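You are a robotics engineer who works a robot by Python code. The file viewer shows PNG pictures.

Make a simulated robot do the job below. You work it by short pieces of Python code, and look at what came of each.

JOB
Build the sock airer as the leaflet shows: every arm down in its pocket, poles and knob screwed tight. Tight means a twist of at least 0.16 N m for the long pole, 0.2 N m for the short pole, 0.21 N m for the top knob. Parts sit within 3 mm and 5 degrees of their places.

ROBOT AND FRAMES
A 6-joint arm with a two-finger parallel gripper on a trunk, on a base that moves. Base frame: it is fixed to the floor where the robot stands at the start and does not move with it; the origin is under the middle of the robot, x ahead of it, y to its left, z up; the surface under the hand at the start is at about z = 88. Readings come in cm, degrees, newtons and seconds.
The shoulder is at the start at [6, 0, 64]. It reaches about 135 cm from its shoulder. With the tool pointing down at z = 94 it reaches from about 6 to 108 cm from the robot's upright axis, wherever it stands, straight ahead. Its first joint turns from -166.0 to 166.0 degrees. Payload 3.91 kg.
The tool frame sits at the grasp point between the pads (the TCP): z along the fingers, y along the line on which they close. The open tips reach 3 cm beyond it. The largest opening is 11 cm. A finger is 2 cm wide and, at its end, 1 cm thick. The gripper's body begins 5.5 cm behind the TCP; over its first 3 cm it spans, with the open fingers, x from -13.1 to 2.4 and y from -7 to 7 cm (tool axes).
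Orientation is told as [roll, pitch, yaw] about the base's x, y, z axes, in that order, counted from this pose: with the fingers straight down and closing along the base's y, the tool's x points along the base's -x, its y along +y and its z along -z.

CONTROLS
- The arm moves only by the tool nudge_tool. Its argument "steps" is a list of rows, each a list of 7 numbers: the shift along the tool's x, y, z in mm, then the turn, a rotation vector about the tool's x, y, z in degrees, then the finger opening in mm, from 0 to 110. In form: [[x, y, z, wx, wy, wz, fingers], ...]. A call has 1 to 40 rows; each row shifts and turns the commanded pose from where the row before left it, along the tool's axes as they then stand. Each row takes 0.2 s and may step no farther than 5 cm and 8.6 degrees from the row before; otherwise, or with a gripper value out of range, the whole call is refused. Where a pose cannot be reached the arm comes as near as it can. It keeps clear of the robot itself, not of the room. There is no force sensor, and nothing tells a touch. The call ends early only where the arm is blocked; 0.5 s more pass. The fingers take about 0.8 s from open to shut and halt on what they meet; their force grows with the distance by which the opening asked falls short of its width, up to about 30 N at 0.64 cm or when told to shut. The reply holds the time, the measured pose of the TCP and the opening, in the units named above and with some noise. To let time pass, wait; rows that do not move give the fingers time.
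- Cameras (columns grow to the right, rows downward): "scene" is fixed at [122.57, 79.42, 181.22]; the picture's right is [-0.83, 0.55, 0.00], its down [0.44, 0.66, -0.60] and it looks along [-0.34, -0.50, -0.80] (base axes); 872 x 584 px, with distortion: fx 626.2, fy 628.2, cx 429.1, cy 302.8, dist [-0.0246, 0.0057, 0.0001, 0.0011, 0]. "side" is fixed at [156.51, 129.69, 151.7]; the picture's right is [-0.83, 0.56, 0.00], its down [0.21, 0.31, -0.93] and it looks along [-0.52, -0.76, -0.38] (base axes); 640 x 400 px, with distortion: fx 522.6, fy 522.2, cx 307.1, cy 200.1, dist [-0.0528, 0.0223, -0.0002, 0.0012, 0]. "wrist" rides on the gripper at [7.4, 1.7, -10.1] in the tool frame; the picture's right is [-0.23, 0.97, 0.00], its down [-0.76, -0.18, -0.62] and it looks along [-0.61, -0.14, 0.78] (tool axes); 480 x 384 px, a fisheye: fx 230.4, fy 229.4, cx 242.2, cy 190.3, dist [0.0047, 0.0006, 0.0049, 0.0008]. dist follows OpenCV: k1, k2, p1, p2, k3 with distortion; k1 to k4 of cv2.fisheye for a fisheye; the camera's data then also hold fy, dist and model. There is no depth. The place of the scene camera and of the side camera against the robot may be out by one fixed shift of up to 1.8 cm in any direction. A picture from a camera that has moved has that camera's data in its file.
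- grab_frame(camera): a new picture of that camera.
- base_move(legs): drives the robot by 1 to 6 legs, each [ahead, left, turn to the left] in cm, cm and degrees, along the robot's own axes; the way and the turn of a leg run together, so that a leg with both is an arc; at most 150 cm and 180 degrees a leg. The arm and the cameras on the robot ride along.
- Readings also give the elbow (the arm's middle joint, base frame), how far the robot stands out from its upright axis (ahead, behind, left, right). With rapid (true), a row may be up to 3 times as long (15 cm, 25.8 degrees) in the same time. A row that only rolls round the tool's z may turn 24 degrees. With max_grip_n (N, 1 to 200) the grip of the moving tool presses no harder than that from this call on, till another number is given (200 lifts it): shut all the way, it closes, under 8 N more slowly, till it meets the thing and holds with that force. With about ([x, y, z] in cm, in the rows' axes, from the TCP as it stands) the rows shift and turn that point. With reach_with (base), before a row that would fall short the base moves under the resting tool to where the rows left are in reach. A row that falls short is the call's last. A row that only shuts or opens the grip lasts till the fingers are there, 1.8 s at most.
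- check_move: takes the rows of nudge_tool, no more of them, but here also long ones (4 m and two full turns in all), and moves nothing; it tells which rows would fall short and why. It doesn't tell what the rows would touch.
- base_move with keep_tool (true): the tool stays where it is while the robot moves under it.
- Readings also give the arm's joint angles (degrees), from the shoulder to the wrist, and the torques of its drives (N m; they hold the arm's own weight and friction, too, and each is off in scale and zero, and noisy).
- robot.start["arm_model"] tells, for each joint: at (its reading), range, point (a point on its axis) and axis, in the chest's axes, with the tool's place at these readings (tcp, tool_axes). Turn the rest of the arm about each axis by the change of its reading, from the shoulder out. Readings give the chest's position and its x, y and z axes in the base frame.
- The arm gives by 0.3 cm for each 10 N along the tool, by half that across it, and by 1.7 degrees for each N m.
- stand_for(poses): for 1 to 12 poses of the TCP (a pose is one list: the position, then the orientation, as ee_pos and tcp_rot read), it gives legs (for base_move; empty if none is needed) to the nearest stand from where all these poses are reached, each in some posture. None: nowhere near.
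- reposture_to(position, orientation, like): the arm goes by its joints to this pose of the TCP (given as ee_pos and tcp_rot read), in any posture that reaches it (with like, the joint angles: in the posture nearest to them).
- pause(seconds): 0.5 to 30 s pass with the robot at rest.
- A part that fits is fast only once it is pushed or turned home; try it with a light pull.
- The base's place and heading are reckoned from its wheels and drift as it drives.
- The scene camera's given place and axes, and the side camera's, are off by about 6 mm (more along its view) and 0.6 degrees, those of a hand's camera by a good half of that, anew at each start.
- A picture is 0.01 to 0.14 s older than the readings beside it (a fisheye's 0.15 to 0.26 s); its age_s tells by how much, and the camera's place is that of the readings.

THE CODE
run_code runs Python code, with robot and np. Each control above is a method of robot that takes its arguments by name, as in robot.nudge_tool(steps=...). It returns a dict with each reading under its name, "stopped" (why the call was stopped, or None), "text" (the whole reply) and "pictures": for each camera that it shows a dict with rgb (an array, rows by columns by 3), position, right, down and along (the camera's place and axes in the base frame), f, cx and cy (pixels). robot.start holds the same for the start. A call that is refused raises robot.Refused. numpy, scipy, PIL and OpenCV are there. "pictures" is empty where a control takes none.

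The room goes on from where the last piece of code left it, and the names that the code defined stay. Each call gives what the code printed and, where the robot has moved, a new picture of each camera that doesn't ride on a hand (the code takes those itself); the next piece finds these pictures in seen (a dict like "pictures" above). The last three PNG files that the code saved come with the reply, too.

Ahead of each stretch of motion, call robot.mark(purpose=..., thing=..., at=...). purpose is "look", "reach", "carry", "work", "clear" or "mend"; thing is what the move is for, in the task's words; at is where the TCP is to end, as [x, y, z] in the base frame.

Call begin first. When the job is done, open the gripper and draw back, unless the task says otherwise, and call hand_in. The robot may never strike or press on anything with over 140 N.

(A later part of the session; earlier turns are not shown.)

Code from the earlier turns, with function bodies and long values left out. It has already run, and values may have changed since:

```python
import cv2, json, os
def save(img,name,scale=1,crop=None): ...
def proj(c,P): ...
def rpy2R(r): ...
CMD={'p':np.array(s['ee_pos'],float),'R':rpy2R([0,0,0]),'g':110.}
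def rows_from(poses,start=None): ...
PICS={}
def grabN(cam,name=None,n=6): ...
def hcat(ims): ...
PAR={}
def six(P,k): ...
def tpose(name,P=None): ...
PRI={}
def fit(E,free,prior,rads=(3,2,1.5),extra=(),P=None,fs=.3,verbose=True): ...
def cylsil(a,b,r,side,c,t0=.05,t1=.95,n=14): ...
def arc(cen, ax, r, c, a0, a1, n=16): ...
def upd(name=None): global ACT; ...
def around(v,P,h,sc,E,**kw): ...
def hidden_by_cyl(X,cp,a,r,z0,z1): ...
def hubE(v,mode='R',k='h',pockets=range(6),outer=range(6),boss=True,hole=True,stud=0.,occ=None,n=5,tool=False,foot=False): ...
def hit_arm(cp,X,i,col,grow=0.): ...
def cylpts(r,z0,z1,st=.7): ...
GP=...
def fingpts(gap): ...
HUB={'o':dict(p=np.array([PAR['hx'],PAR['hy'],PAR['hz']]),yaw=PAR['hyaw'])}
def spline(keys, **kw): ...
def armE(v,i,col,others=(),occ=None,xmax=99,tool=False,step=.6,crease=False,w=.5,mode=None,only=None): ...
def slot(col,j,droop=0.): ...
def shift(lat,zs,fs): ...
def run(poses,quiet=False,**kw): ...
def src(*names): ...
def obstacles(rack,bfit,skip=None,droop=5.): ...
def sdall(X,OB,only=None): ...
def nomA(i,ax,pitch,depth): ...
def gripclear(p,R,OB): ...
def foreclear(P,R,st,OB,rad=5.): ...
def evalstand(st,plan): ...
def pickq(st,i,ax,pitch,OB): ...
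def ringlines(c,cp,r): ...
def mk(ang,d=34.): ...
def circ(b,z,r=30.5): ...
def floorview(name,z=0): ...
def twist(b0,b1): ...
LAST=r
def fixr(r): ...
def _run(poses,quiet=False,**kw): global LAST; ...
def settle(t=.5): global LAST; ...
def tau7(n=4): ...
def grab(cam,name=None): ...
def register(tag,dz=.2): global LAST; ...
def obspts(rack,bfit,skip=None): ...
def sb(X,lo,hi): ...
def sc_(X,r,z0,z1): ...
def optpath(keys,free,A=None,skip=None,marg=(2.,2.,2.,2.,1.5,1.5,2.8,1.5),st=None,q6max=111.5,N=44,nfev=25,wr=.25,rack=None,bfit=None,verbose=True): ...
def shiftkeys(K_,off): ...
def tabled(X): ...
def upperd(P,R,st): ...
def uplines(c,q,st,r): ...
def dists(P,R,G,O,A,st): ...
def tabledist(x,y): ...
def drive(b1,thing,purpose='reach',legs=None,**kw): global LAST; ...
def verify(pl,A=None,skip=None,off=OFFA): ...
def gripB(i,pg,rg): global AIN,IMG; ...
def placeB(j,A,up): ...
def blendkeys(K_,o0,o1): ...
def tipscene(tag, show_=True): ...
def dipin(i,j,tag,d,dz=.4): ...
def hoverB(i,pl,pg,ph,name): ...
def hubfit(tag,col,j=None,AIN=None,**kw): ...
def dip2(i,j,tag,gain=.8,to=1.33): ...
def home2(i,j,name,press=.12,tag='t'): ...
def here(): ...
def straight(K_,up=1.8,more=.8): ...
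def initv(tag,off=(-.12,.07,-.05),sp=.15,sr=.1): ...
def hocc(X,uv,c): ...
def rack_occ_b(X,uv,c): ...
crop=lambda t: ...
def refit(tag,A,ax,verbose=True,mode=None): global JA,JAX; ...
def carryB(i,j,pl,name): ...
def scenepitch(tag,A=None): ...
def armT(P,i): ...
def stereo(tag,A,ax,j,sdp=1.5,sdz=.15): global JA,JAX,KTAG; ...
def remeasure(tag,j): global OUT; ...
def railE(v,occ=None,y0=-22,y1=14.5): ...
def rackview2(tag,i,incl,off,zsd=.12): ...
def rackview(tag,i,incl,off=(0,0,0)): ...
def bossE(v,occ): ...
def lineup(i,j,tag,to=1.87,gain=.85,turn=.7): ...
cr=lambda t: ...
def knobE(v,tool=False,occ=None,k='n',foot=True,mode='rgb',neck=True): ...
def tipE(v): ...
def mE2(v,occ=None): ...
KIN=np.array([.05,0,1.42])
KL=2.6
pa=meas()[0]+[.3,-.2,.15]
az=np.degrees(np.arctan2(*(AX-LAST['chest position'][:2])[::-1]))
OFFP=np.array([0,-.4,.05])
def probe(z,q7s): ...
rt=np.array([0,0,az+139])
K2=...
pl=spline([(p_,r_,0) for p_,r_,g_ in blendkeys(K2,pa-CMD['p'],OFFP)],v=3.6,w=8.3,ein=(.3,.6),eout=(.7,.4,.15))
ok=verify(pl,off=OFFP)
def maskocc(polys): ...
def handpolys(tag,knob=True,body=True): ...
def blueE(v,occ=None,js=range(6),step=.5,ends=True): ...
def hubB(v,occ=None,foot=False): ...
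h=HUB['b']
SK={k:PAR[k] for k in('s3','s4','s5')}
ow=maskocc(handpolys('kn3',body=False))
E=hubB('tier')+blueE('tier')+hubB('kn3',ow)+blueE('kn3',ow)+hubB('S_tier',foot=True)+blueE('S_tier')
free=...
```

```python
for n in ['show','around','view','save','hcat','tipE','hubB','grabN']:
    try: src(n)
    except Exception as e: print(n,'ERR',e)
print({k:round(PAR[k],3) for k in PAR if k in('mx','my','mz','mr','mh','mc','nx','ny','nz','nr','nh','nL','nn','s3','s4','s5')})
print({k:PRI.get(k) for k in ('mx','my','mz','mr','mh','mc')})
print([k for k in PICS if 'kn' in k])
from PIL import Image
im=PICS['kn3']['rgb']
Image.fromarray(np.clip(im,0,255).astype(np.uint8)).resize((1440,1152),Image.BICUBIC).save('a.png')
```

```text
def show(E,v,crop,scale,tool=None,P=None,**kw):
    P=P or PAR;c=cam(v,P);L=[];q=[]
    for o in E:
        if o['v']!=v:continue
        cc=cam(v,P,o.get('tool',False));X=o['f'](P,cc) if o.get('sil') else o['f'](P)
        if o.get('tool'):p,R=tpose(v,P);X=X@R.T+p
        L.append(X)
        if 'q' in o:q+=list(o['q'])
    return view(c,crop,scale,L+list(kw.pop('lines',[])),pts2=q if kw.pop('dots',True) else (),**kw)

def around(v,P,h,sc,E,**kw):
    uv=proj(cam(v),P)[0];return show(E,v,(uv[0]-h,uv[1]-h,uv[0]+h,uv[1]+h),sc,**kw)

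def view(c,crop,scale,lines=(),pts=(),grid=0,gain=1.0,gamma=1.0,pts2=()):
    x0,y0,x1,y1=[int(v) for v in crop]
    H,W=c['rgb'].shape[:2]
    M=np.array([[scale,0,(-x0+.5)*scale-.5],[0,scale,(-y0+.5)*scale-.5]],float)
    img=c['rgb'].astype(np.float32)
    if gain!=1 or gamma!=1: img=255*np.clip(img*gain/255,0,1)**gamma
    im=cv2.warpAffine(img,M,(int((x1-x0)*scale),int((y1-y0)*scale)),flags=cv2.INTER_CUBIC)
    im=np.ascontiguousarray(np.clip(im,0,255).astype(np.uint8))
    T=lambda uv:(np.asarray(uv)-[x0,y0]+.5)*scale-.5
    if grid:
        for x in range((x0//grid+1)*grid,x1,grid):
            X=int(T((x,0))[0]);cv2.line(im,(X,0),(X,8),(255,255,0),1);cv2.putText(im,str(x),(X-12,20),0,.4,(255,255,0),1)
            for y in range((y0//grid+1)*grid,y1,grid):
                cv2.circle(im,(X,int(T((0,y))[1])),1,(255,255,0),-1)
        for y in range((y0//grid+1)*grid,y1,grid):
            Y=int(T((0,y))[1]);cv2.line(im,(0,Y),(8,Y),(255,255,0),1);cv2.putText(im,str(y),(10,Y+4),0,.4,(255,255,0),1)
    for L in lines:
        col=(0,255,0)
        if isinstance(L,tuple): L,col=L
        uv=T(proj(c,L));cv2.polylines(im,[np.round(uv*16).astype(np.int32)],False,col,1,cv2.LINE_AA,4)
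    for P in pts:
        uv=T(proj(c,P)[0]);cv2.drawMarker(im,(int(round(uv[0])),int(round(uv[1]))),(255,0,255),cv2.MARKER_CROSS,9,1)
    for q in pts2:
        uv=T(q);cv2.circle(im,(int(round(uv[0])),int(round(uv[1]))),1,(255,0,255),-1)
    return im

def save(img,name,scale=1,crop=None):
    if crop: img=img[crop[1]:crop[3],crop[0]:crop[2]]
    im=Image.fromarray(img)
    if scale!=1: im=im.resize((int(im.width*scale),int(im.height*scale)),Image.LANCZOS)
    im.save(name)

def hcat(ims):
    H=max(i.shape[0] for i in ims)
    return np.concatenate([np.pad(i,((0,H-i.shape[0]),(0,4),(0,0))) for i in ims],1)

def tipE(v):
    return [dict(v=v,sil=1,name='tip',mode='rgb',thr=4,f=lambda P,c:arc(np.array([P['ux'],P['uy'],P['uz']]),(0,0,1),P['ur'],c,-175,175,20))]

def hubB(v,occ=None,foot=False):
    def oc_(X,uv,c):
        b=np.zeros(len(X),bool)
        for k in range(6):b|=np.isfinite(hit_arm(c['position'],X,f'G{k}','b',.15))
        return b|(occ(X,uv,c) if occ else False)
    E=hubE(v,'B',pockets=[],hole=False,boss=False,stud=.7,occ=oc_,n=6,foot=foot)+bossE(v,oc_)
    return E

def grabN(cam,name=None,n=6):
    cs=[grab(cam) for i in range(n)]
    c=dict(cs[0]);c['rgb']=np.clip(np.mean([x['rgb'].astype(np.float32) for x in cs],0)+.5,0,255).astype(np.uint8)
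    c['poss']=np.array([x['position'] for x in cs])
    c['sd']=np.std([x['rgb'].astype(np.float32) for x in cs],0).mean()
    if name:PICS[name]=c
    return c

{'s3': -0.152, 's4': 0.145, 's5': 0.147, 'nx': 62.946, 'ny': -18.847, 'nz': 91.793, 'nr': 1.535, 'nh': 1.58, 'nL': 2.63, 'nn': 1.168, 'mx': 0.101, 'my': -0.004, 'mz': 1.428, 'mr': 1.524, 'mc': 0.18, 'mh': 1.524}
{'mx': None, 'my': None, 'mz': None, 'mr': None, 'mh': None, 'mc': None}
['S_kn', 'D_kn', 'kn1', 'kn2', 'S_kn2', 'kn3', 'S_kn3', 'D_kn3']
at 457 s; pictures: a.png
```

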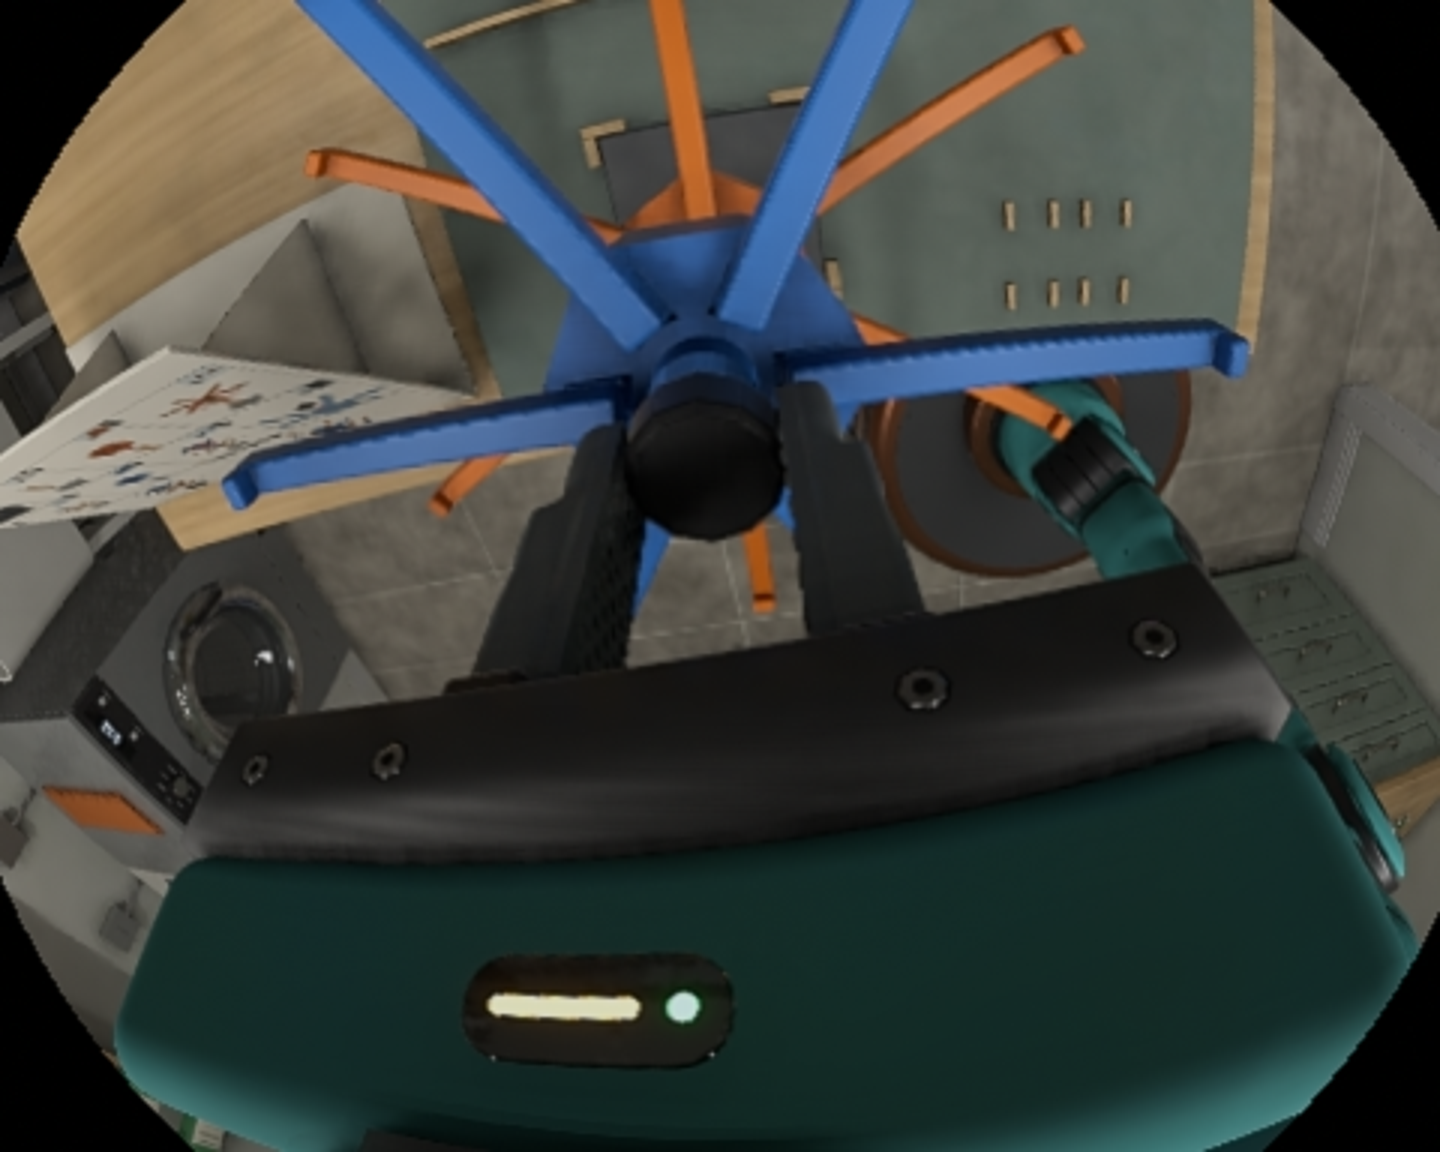

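```python
E=mE2('kn3')
PR=dict(PRI);PR.update(mx=(.05,.3),my=(0,.1),mz=(1.42,.15),mr=(1.53,.03),mh=(1.55,.06))
u=fit(E,['mx','my','mz','mr','mh'],PR,rads=(3,2,1.5))
p,R=tpose('kn3')
print(p,R)
Kb=p+R@np.array([PAR['mx'],PAR['my'],PAR['mz']+KL])
print('knob bottom',Kb, 'tip',[round(PAR[k],3) for k in('ux','uy','uz','ur')])
print({k:round(v,3) for k,v in PAR.items() if k.startswith('B') or k in ('s0','s1','s2','s3','s4','s5','s6')})
a=around('kn3',p+R@np.array([0,0,2.5]),50,9,E+hubB('kn3'),gain=2.2,gamma=.8)
b=around('kn3',p+R@np.array([0,0,2.5]),50,9,[],gain=2.2,gamma=.8)
save(hcat([a,b]),'a.png')
c=around('S_kn3',Kb,30,12,[],gain=1.3)
d=around('D_kn3',Kb,22,16,[],gain=1.3)
save(hcat([c,d]),'b.png')
```

```text
mx=0.141(0.07) my=-0.033(0.03) mz=1.314(0.12) mr=1.571(0.02) mh=1.503(0.05)
n 68 mad 0.28 rms 0.43
[ 65.635  18.864 126.218] [[ 0.998 -0.056  0.001]
 [-0.056 -0.998 -0.003]
 [ 0.001  0.003 -1.   ]]
knob bottom [ 65.783  18.876 122.304] tip [65.473, 19.134, 121.343, 0.296]
{'s0': -0.207, 's1': -0.461, 's2': 0.856, 's3': -0.152, 's4': 0.145, 's5': 0.147}
at 457 s; pictures: a.png, b.png
```

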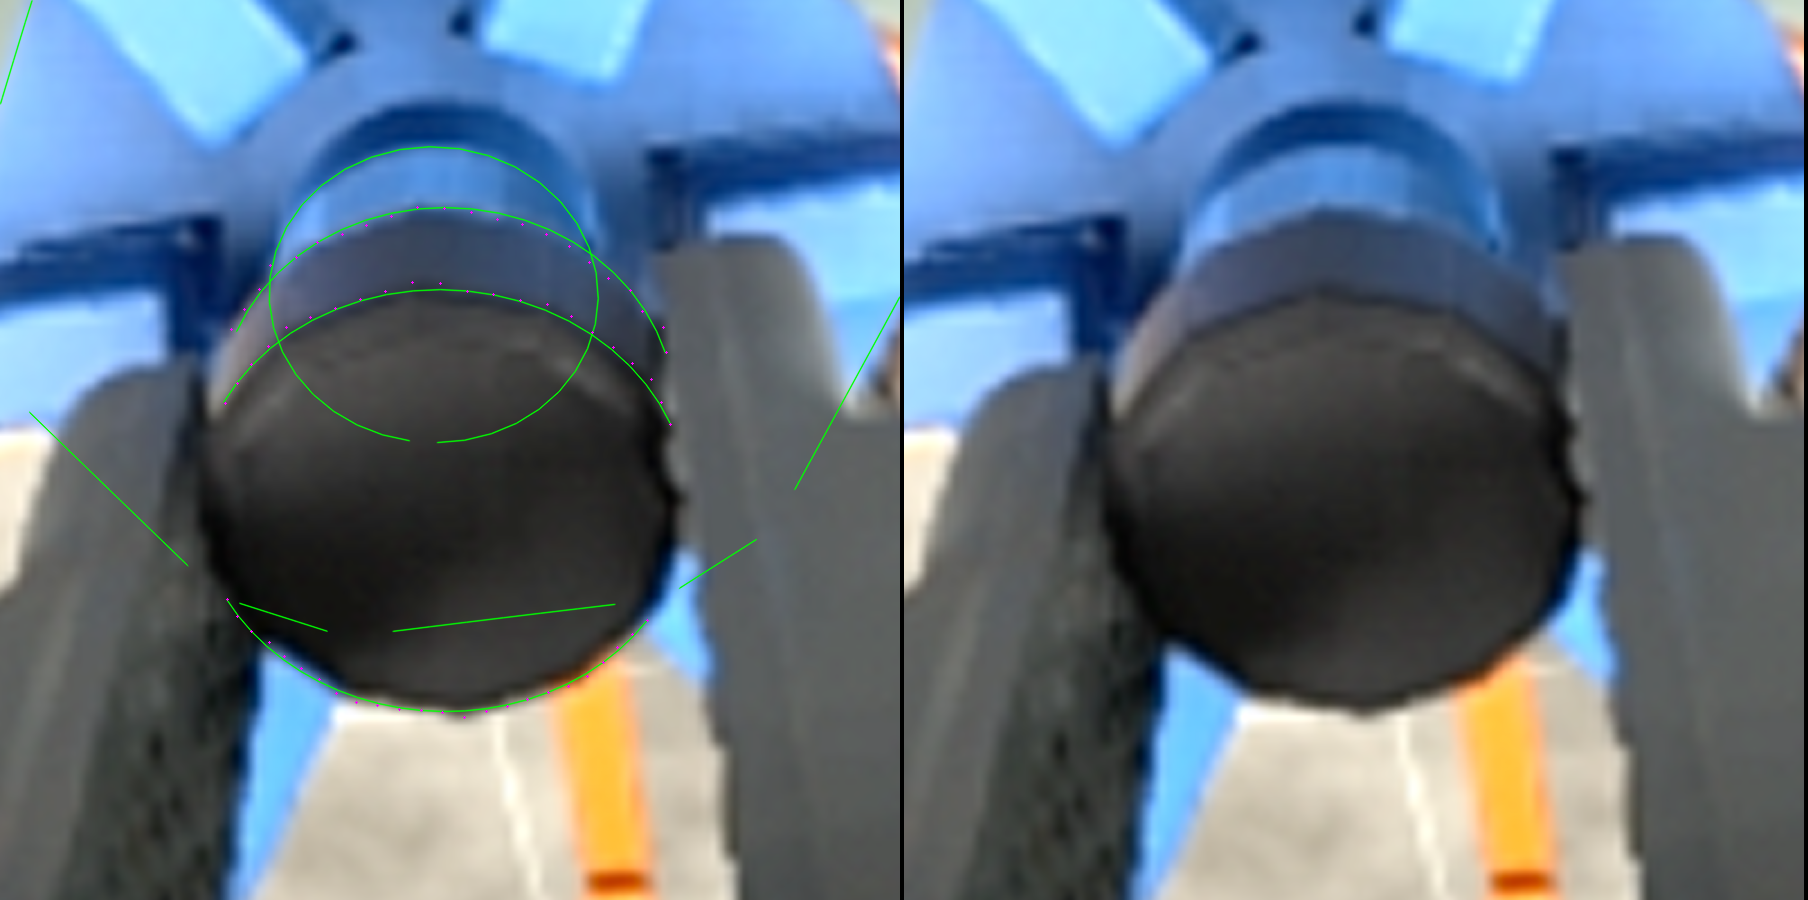

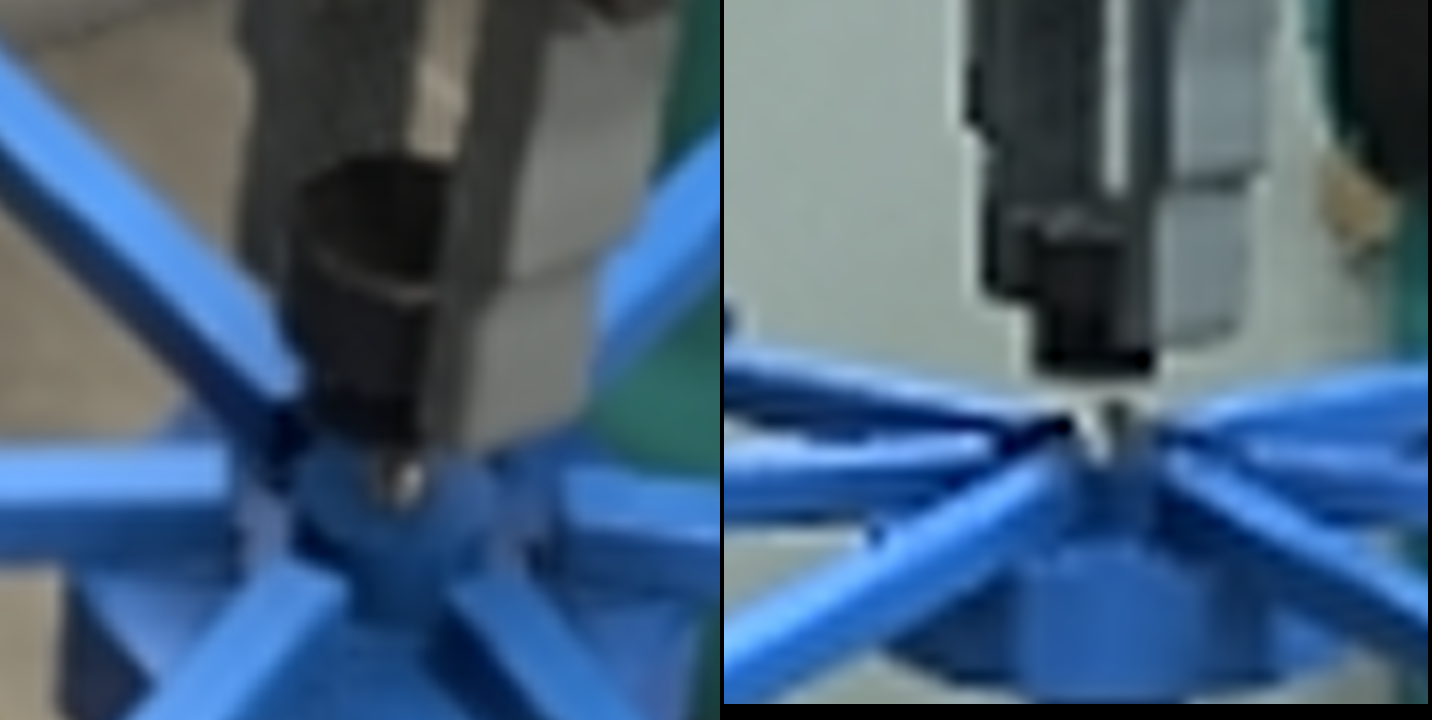

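```python
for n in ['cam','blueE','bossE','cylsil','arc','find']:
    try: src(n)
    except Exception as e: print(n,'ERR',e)
print([k for k in PAR if k.startswith('d') or k.startswith('D')])
print([ (k,round(PAR[k],3)) for k in PAR if 'D_kn' in k or 'S_kn' in k])
tip=np.array([PAR['ux'],PAR['uy'],PAR['uz']])
def ring(C,r):
    t=np.radians(np.linspace(0,360,49));return np.array(C)+r*np.c_[np.cos(t),np.sin(t),0*t]
L=[ring(Kb,1.1),ring(Kb+[0,0,1.05],1.1),ring(Kb+[0,0,1.05],1.54),ring(Kb+[0,0,2.45],1.54),(ring(tip,.3),(255,0,0)),(ring(tip-[0,0,.7],1.1),(255,0,0))]
c=around('S_kn3',Kb,20,20,[],gain=1.6,lines=L)
d=around('D_kn3',Kb,16,25,[],gain=1.3,lines=L)
save(hcat([c,d]),'b.png')
```

```text
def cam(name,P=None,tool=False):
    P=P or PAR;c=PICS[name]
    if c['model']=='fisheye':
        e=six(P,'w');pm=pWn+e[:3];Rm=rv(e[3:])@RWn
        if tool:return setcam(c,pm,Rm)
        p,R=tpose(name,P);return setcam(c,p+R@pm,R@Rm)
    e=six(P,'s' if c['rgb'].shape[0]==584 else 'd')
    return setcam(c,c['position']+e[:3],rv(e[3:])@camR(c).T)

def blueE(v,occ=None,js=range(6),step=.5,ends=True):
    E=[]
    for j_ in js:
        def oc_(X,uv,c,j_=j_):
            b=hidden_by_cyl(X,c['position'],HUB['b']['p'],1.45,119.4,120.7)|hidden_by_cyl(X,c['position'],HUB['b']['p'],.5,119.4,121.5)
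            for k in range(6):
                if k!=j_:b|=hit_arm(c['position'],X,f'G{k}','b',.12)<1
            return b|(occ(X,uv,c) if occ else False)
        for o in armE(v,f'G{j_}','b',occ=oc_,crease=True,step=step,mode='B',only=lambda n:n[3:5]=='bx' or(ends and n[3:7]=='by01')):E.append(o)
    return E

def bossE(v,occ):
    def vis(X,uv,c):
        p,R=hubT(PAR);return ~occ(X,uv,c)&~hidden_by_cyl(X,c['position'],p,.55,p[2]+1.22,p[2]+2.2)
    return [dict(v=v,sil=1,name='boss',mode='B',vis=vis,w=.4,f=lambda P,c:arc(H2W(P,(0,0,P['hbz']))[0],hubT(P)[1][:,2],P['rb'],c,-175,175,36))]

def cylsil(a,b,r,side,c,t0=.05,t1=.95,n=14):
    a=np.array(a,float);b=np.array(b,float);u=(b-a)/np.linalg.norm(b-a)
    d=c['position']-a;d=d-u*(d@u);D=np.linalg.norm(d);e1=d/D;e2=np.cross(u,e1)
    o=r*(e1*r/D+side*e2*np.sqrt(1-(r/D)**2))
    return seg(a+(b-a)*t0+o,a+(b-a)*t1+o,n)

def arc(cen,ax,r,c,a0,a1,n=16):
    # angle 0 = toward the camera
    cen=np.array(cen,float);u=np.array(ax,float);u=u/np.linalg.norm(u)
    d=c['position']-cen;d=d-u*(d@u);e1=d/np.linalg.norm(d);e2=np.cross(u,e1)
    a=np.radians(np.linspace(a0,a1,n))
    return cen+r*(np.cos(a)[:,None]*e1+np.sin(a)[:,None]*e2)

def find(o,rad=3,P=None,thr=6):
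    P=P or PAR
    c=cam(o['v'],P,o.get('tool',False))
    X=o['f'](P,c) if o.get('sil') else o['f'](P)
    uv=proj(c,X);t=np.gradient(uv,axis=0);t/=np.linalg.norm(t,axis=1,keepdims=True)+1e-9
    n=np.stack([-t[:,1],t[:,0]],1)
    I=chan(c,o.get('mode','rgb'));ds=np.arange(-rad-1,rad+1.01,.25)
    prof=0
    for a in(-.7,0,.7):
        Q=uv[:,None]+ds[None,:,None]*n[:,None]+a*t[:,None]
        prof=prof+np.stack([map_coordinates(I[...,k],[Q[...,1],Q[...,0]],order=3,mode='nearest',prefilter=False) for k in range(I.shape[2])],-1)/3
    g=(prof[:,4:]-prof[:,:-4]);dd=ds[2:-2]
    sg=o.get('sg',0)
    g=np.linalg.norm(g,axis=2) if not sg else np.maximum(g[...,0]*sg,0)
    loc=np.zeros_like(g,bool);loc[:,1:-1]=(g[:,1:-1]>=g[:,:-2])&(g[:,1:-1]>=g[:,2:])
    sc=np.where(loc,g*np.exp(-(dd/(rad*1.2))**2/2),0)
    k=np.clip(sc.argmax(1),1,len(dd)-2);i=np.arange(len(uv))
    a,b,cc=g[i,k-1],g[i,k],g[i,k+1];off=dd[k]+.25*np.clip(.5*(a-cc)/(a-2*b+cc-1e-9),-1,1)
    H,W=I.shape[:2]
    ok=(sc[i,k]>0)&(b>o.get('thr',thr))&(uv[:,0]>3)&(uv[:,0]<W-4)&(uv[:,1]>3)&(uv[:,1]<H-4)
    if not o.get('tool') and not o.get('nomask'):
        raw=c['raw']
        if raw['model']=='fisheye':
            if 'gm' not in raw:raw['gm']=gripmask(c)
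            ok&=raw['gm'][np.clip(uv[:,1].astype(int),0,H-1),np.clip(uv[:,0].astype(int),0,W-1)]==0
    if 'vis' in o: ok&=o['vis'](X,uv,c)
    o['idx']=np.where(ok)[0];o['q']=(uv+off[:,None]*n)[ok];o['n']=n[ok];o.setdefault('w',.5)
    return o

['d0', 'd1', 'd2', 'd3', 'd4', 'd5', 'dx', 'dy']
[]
at 457 s; pictures: b.png
```

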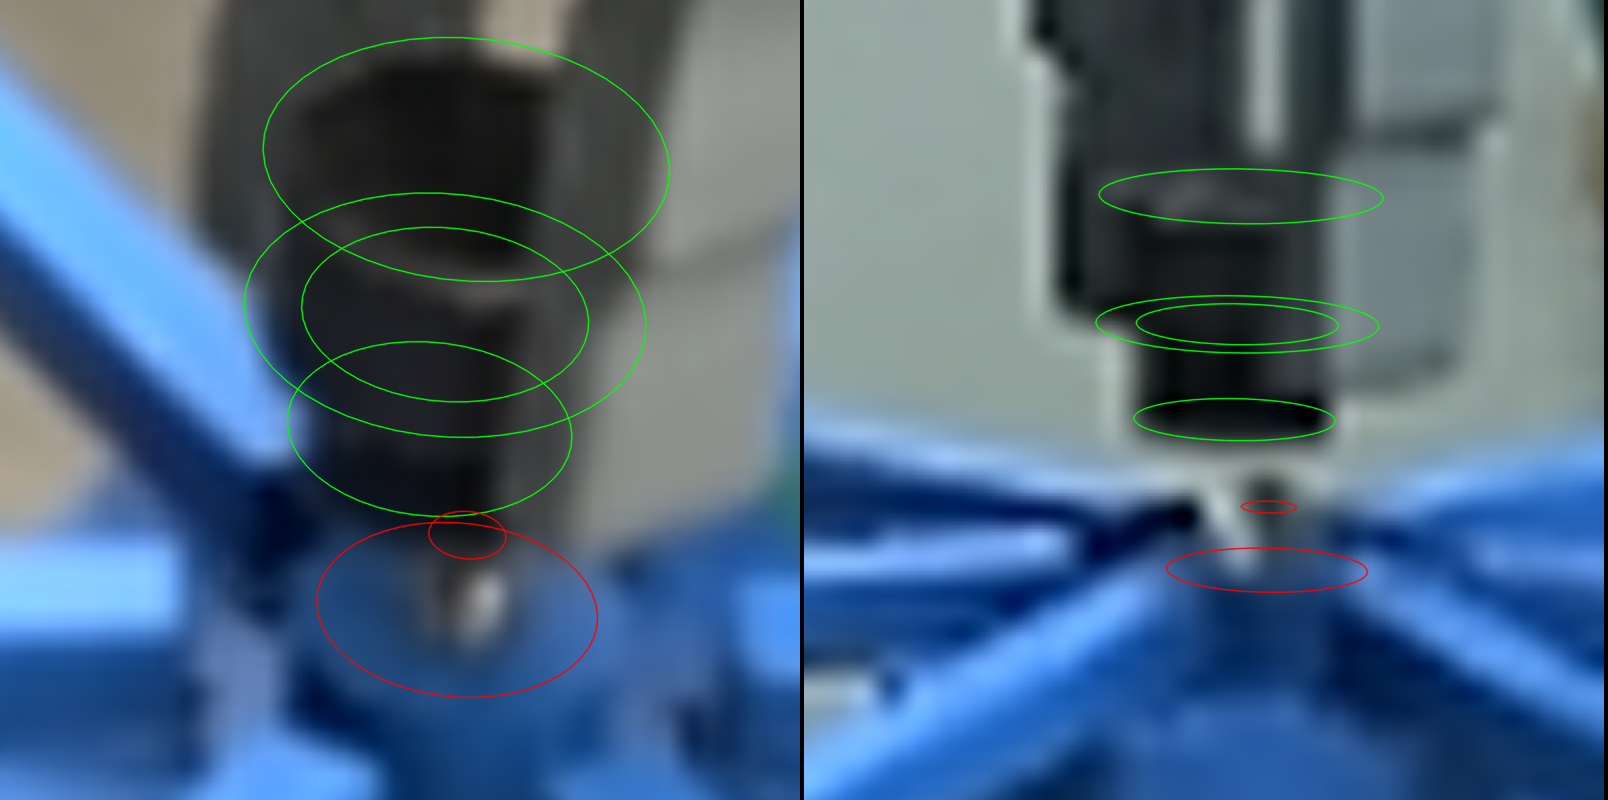

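```python
def kW(P,tag,d):
    p,R=tpose(tag,P);return p+R@np.array([P['mx'],P['my'],P['mz']+d])
def kfixE(tag):
    S,D='S_'+tag,'D_'+tag;up=(0,0,1);E=[]
    kw=dict(sil=1,mode='rgb',thr=4)
    for sd in (1,-1):
        E.append(dict(v=D,name='neck%d'%sd,w=.5,f=lambda P,c,sd=sd:cylsil(kW(P,tag,1.55),kW(P,tag,P['mL']),P['mn'],sd,c,.55,.8,3),**kw))
    E.append(dict(v=D,name='foot',w=.3,f=lambda P,c:arc(kW(P,tag,P['mL']),up,P['mn'],c,-45,45,6),**kw))
    return E
PAR['mL']=2.6;PAR['mn']=1.1
import copy
P0=copy.deepcopy(PAR)
ow=maskocc(handpolys('kn3',body=False));ob=maskocc(handpolys('kn3'))
Ew=hubB('kn3',ow)+blueE('kn3',ow)+mE2('kn3')
Es=hubB('S_kn3',ob)+blueE('S_kn3',ob)
Ed=blueE('D_kn3',ob)
Ek=kfixE('kn3')
PR.update(mL=(2.6,.05),mn=(1.1,.05),mz=(1.42,.08),mr=(1.54,.03))
for k in '345':
    PR['s'+k]=(PAR['s'+k],.1);PR['d'+k]=(PAR['d'+k],.1)
print({k:PR[k] for k in PR if 'kn3' in k})
fr=[f'v_kn3_{i}' for i in range(6)]+['s3','s4','s5','d3','d4','d5','mx','my','mz','mr','mh','mL','mn']
u=fit(Ew+Es+Ed+Ek,fr,PR,rads=(2,1.5,1.2))
Kb=kW(PAR,'kn3',PAR['mL']);print(Kb,Kb-tip)
L=[ring(Kb,1.1),ring(Kb+[0,0,1.05],1.1),ring(Kb+[0,0,1.05],1.54),ring(Kb+[0,0,2.45],1.54),(ring(tip,.3),(255,0,0)),(ring(tip-[0,0,.7],1.1),(255,0,0))]
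c=around('S_kn3',Kb,30,14,Es,gain=1.6,lines=L)
d=around('D_kn3',Kb,24,17,Ed+Ek,gain=1.3,lines=L)
save(hcat([c,d]),'b.png')
```

```text
{'v_kn3_0': (0.1, 0.3), 'v_kn3_1': (-0.2, 0.3), 'v_kn3_2': (-0.12, 0.3), 'v_kn3_3': (0, 0.08), 'v_kn3_4': (0, 0.08), 'v_kn3_5': (0, 0.08)}
s3=-0.165(0.03) s4=0.131(0.03) s5=0.135(0.04) d3=0.147(0.05) d4=-0.527(0.06) d5=-0.440(0.03) mx=0.090(0.04) my=-0.048(0.02) mz=1.405(0.07) mr=1.583(0.01) mh=1.507(0.05) mL=2.609(0.05) mn=1.095(0.05)
n 1115 mad 0.27 rms 0.52
[ 65.72   18.902 122.168] [ 0.247 -0.232  0.825]
at 457 s; pictures: b.png
```

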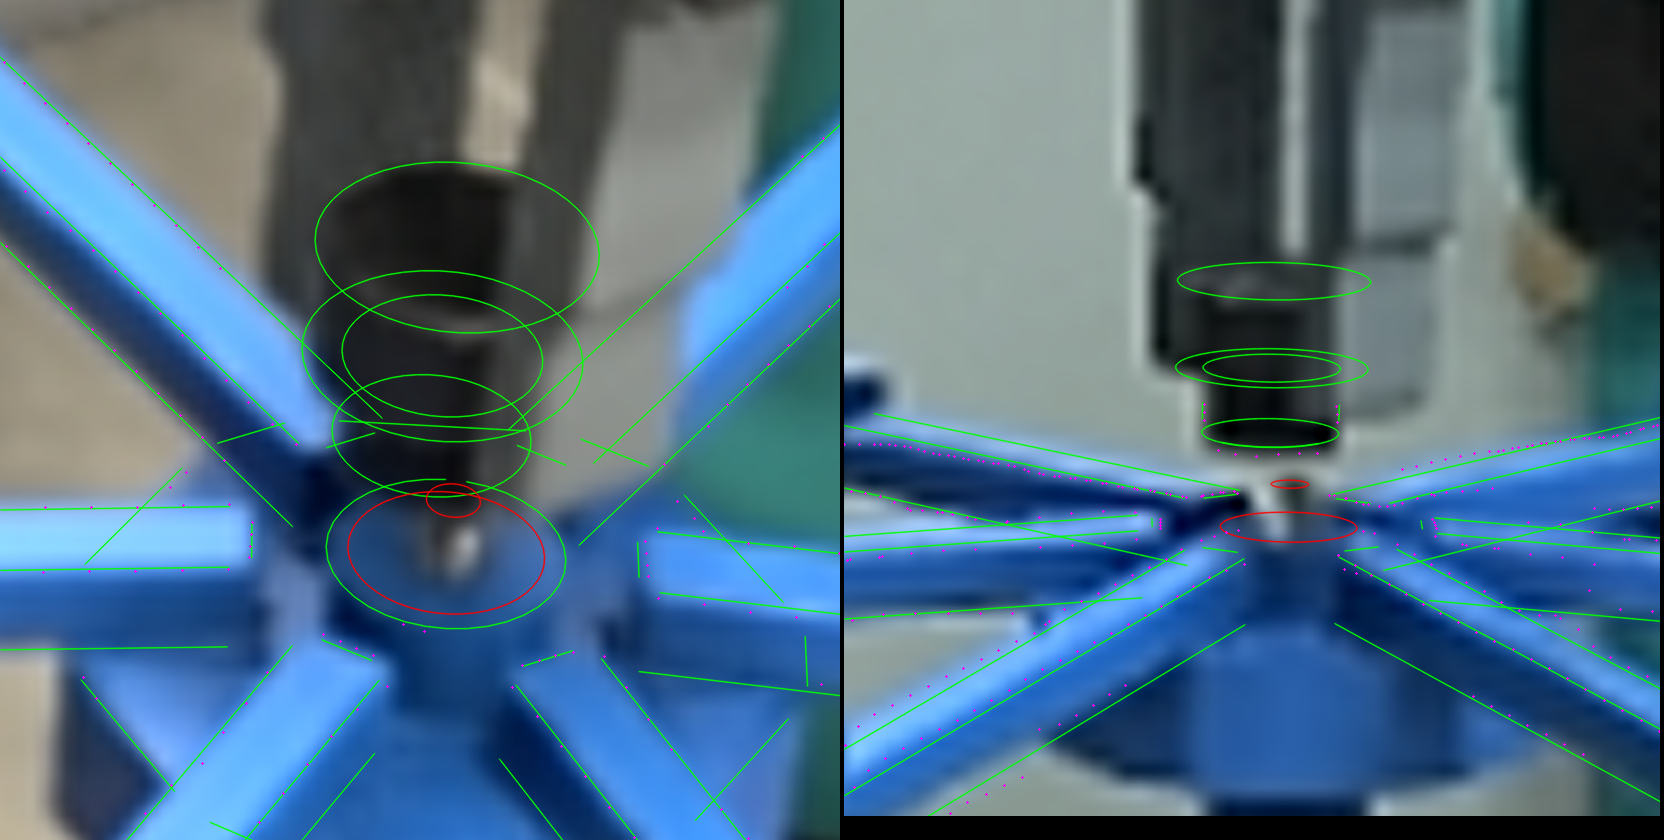

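```python
KIN=np.array([.07,-.02,1.43])
upd('kn3')
robot.mark(purpose='carry',thing='top knob',at=[65.42,19.12,125.2])
r=shift((-.19,.2),(-.25,-.5),(.7,1.))
def lookk(tag,off=(.2,-.28,-.05),pic=True):
    global Kb
    settle();grabN('wrist',tag,8);grabN('scene','S_'+tag,6);grabN('side','D_'+tag,8)
    fr=initv(tag,off,sp=.3,sr=.08);ow=maskocc(handpolys(tag,body=False))
    Ew=hubB(tag,ow)+blueE(tag,ow)
    fit(Ew,fr,PRI,rads=(4,2,1.5));upd(tag)
    p,R=ACT;Kb=p+R@(KIN+[0,0,KL])
    print('TCP',p,'off',six(PAR,'v_'+tag+'_').round(3),'knob bottom - tip',Kb-tip,'tilt',np.degrees(R[:2,2]).round(2))
    print('tau',LAST['joint torques'])
    if pic:
        L=[ring(Kb,1.1),ring(Kb+[0,0,1.05],1.54),ring(Kb+[0,0,2.45],1.54),(ring(tip,.3),(255,0,0))]
        c=around('S_'+tag,tip+[0,0,.6],24,12,[],gain=1.6,lines=L)
        d=around('D_'+tag,tip+[0,0,.6],16,18,[],gain=1.3,lines=L)
        w=around(tag,p+R@np.array([0,0,2.5]),48,6,[],gain=2,gamma=.8,lines=L)
        c2=around('S_'+tag,tip+[0,0,.6],24,12,[],gain=1.6)
        d2=around('D_'+tag,tip+[0,0,.6],16,18,[],gain=1.3)
        w2=around(tag,p+R@np.array([0,0,2.5]),48,6,[],gain=2,gamma=.8)
        save(np.concatenate([hcat([c,d,w]),hcat([c2,d2,w2])],0),'a.png')
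print('tau before',LAST['joint torques'])
lookk('kn4')
```

```text
t 458.1 pos [ 65.341  19.192 125.66 ] rot [  0.2    0.1  176.79] gap 3.02 | err [ 0.101 -0.541  0.29 ] [-0.21 -0.09  0.06]
   q [-26.5, 6.2, 0.0, 62.7, -0.2, 110.9, -138.7] tau [-1.07, -40.48, 0.73, -23.95, 0.16, -0.1, -0.16]
tau before [-1.07, -40.48, 0.73, -23.95, 0.16, -0.1, -0.16]

n 251 mad 0.31 rms 0.48
TCP [ 65.417  19.075 125.799] off [ 0.096 -0.147  0.099  0.038 -0.005  0.079] knob bottom - tip [ 0.02  -0.056  0.425] tilt [ 0.07 -0.18]
tau [-0.83, -41.02, 1.73, -23.55, 0.12, -0.02, -0.13]
at 459 s; pictures: scene, side, a.png
```

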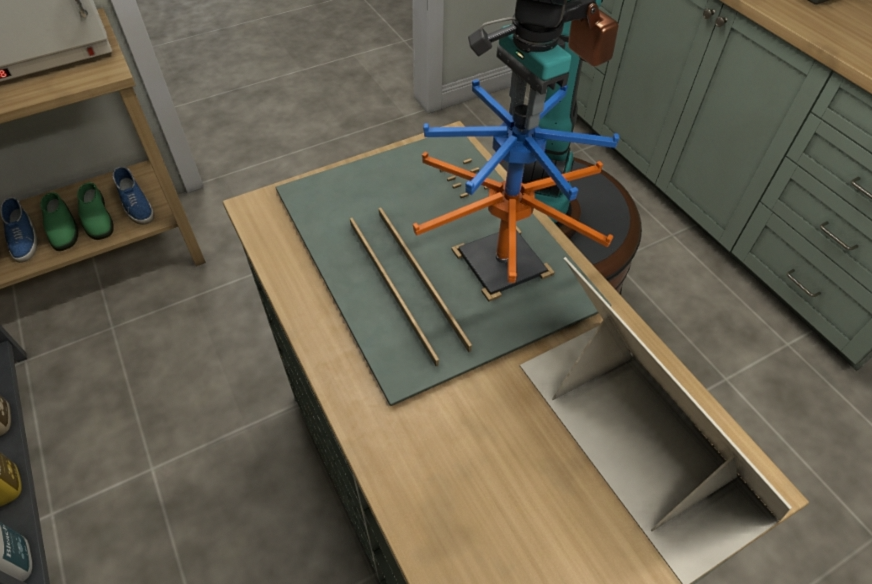

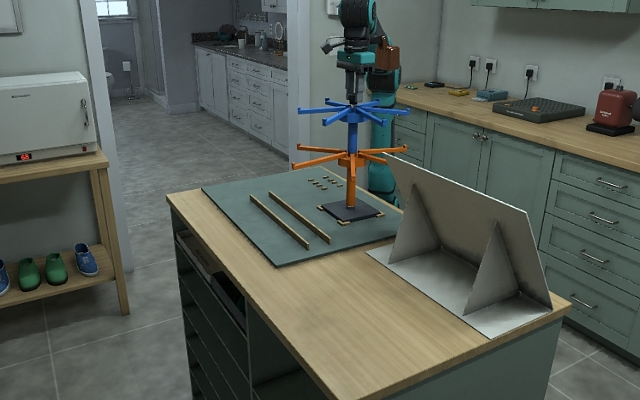

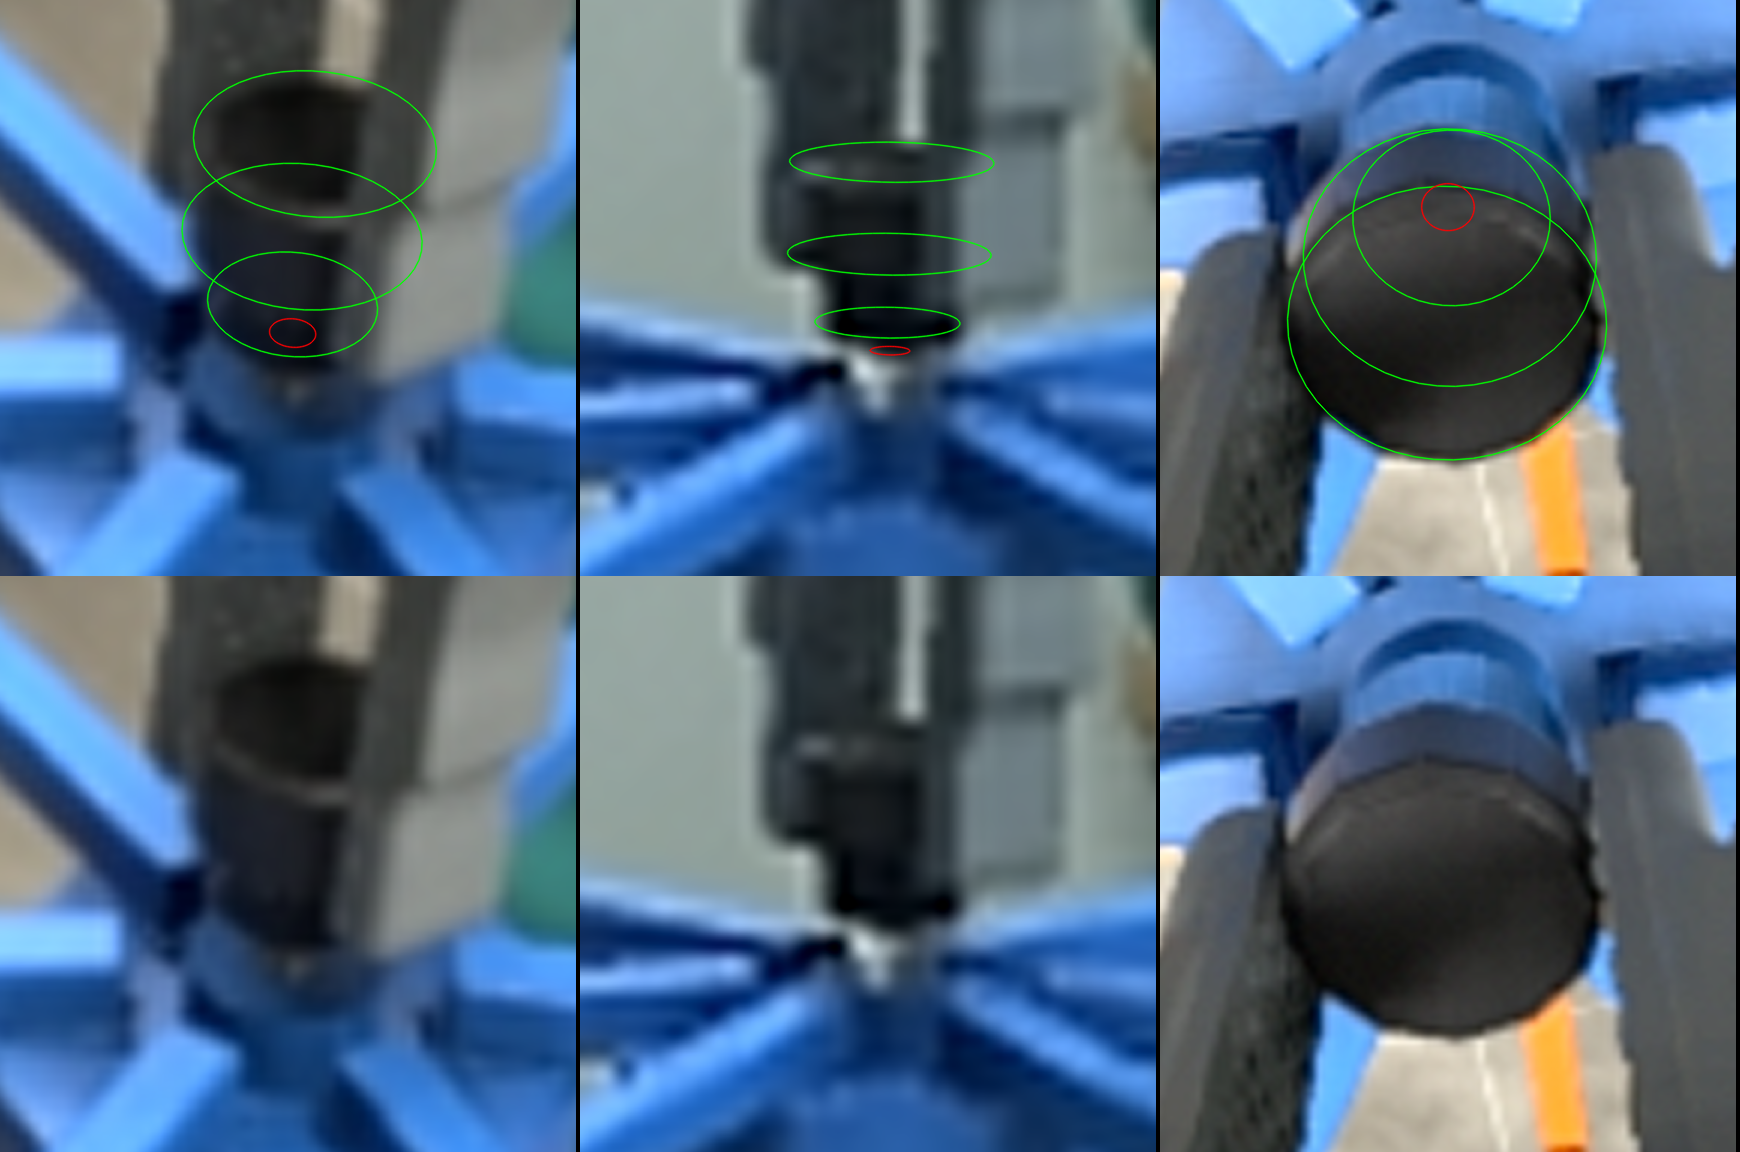

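```python
def jointk(tag,tags0=('kn3',),pic=True):
    global Kb
    E=[];fr=['mx','my','mz','mr','mh','mL','mn']
    for t in tuple(tags0)+(tag,):
        ow=maskocc(handpolys(t,body=False))
        E+=hubB(t,ow)+blueE(t,ow)+mE2(t)+kfixE(t)
        S='S_'+t
        # scene: chamfer's near edge and the neck's foot
        E.append(dict(v=S,sil=1,mode='rgb',thr=4,name='sfoot',w=.5,f=lambda P,c,t=t:arc(kW(P,t,P['mL']),(0,0,1),P['mn'],c,-60,5,7)))
        fr+=[f'v_{t}_{i}' for i in range(6)]
        for i in range(6):PR[f'v_{t}_{i}']=PRI[f'v_{t}_{i}']
        PR[f'v_{t}_2']=(-.1,.08)
    u=fit(E,fr,PR,rads=(2,1.5,1.2))
    for t in tuple(tags0)+(tag,):
        Kb=kW(PAR,t,PAR['mL']);print(t,Kb-tip,six(PAR,'v_'+t+'_').round(3))
    p,R=tpose(tag)
    L=[ring(Kb,1.1),ring(Kb+[0,0,1.05],1.54),ring(Kb+[0,0,2.45],1.54),(ring(tip,.3),(255,0,0))]
    c=around('S_'+tag,tip+[0,0,.6],24,12,[e for e in E if e['name']=='sfoot'],gain=1.6,lines=L)
    d=around('D_'+tag,tip+[0,0,.6],16,18,E,gain=1.3,lines=L)
    w=around(tag,p+R@np.array([0,0,2.5]),48,6,E,gain=2,gamma=.8,lines=L)
    save(hcat([c,d,w]),'a.png')
jointk('kn4')
```

```text
mx=0.078(0.03) my=-0.051(0.01) mz=1.432(0.06) mr=1.591(0.01) mh=1.488(0.04) mL=2.633(0.04) mn=1.104(0.04)
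n 674 mad 0.28 rms 0.45
kn3 [ 0.215 -0.218  0.72 ] [ 0.211 -0.278 -0.063  0.033 -0.021  0.052]
kn4 [-0.026  0.007  0.238] [ 0.039 -0.115 -0.054  0.039 -0.013  0.067]
at 459 s; pictures: a.png
```

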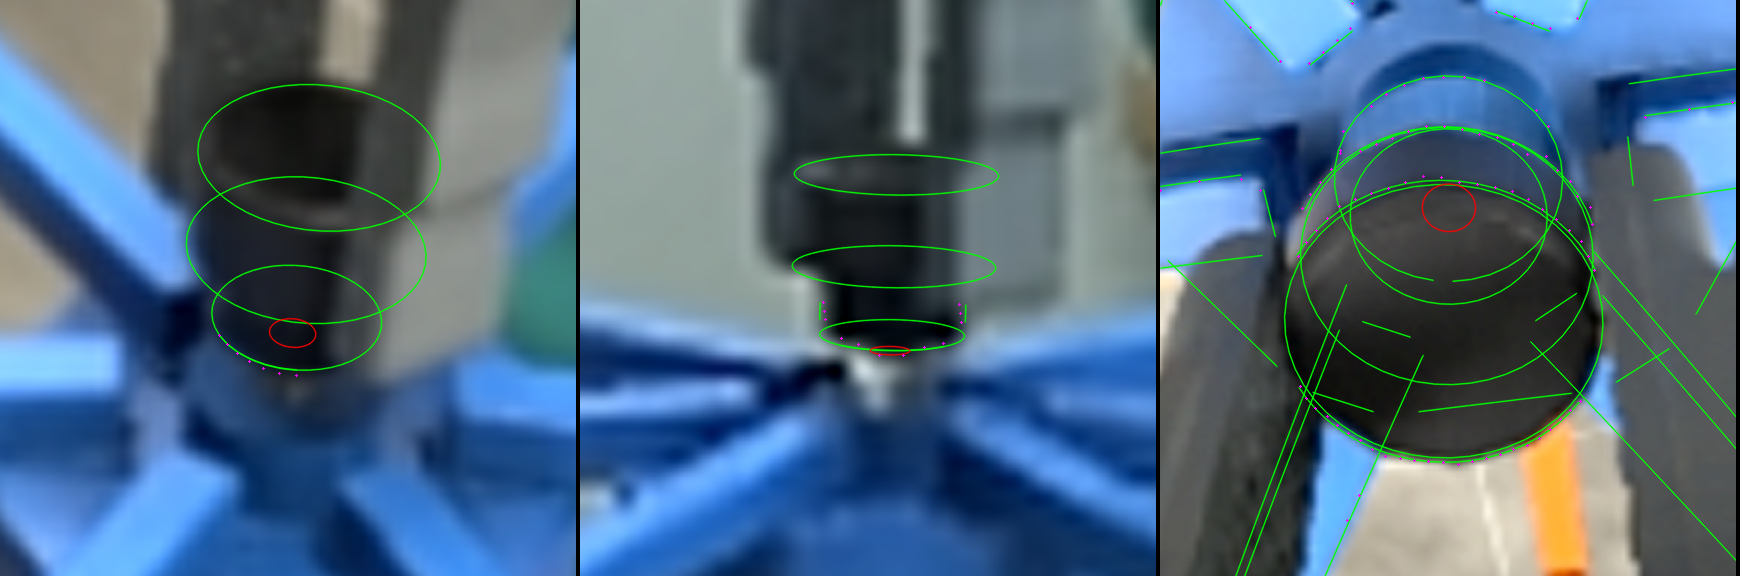

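```python
KIN=np.array([.075,-.04,1.43]);KL=2.63
upd('kn4')
robot.mark(purpose='carry',thing='top knob',at=[65.35,19.15,125.1])
r=shift((0,0),(-.22,-.44,-.62),(0,0,0))
lookk('kn5',off=(.04,-.115,-.06),pic=False)
jointk('kn5',('kn3','kn4'))
print(LAST['ee_pos'],CMD['p'])
```

```text
t 459.8 pos [ 65.113  19.443 125.2  ] rot [  0.2    0.1  176.79] gap 3.02 | err [-0.127 -0.29   0.45 ] [-0.21 -0.09  0.06]
   q [-26.5, 6.0, 0.0, 63.5, -0.2, 110.4, -138.7] tau [-1.23, -33.14, 1.37, -17.88, -0.03, -0.17, -0.13]

n 243 mad 0.3 rms 0.46
TCP [ 65.333  19.074 125.304] off [ 0.21  -0.369  0.104  0.029 -0.022  0.054] knob bottom - tip [-0.056 -0.037 -0.099] tilt [ 0.11 -0.17]
tau [-0.36, -33.24, 2.39, -17.78, 0.01, -0.13, -0.02]
mx=0.076(0.03) my=-0.051(0.01) mz=1.439(0.05) mr=1.593(0.01) mh=1.478(0.04) mL=2.635(0.04) mn=1.098(0.04)
n 1004 mad 0.29 rms 0.45
kn3 [ 0.213 -0.218  0.71 ] [ 0.211 -0.278 -0.063  0.032 -0.021  0.051]
kn4 [-0.028  0.005  0.23 ] [ 0.04  -0.117 -0.053  0.038 -0.012  0.068]
kn5 [-0.098 -0.008 -0.221] [ 0.166 -0.351 -0.003  0.029 -0.025  0.045]
[ 65.123  19.443 125.2  ] [ 65.24   19.733 124.75 ]
at 460 s; pictures: scene, side, a.png
```

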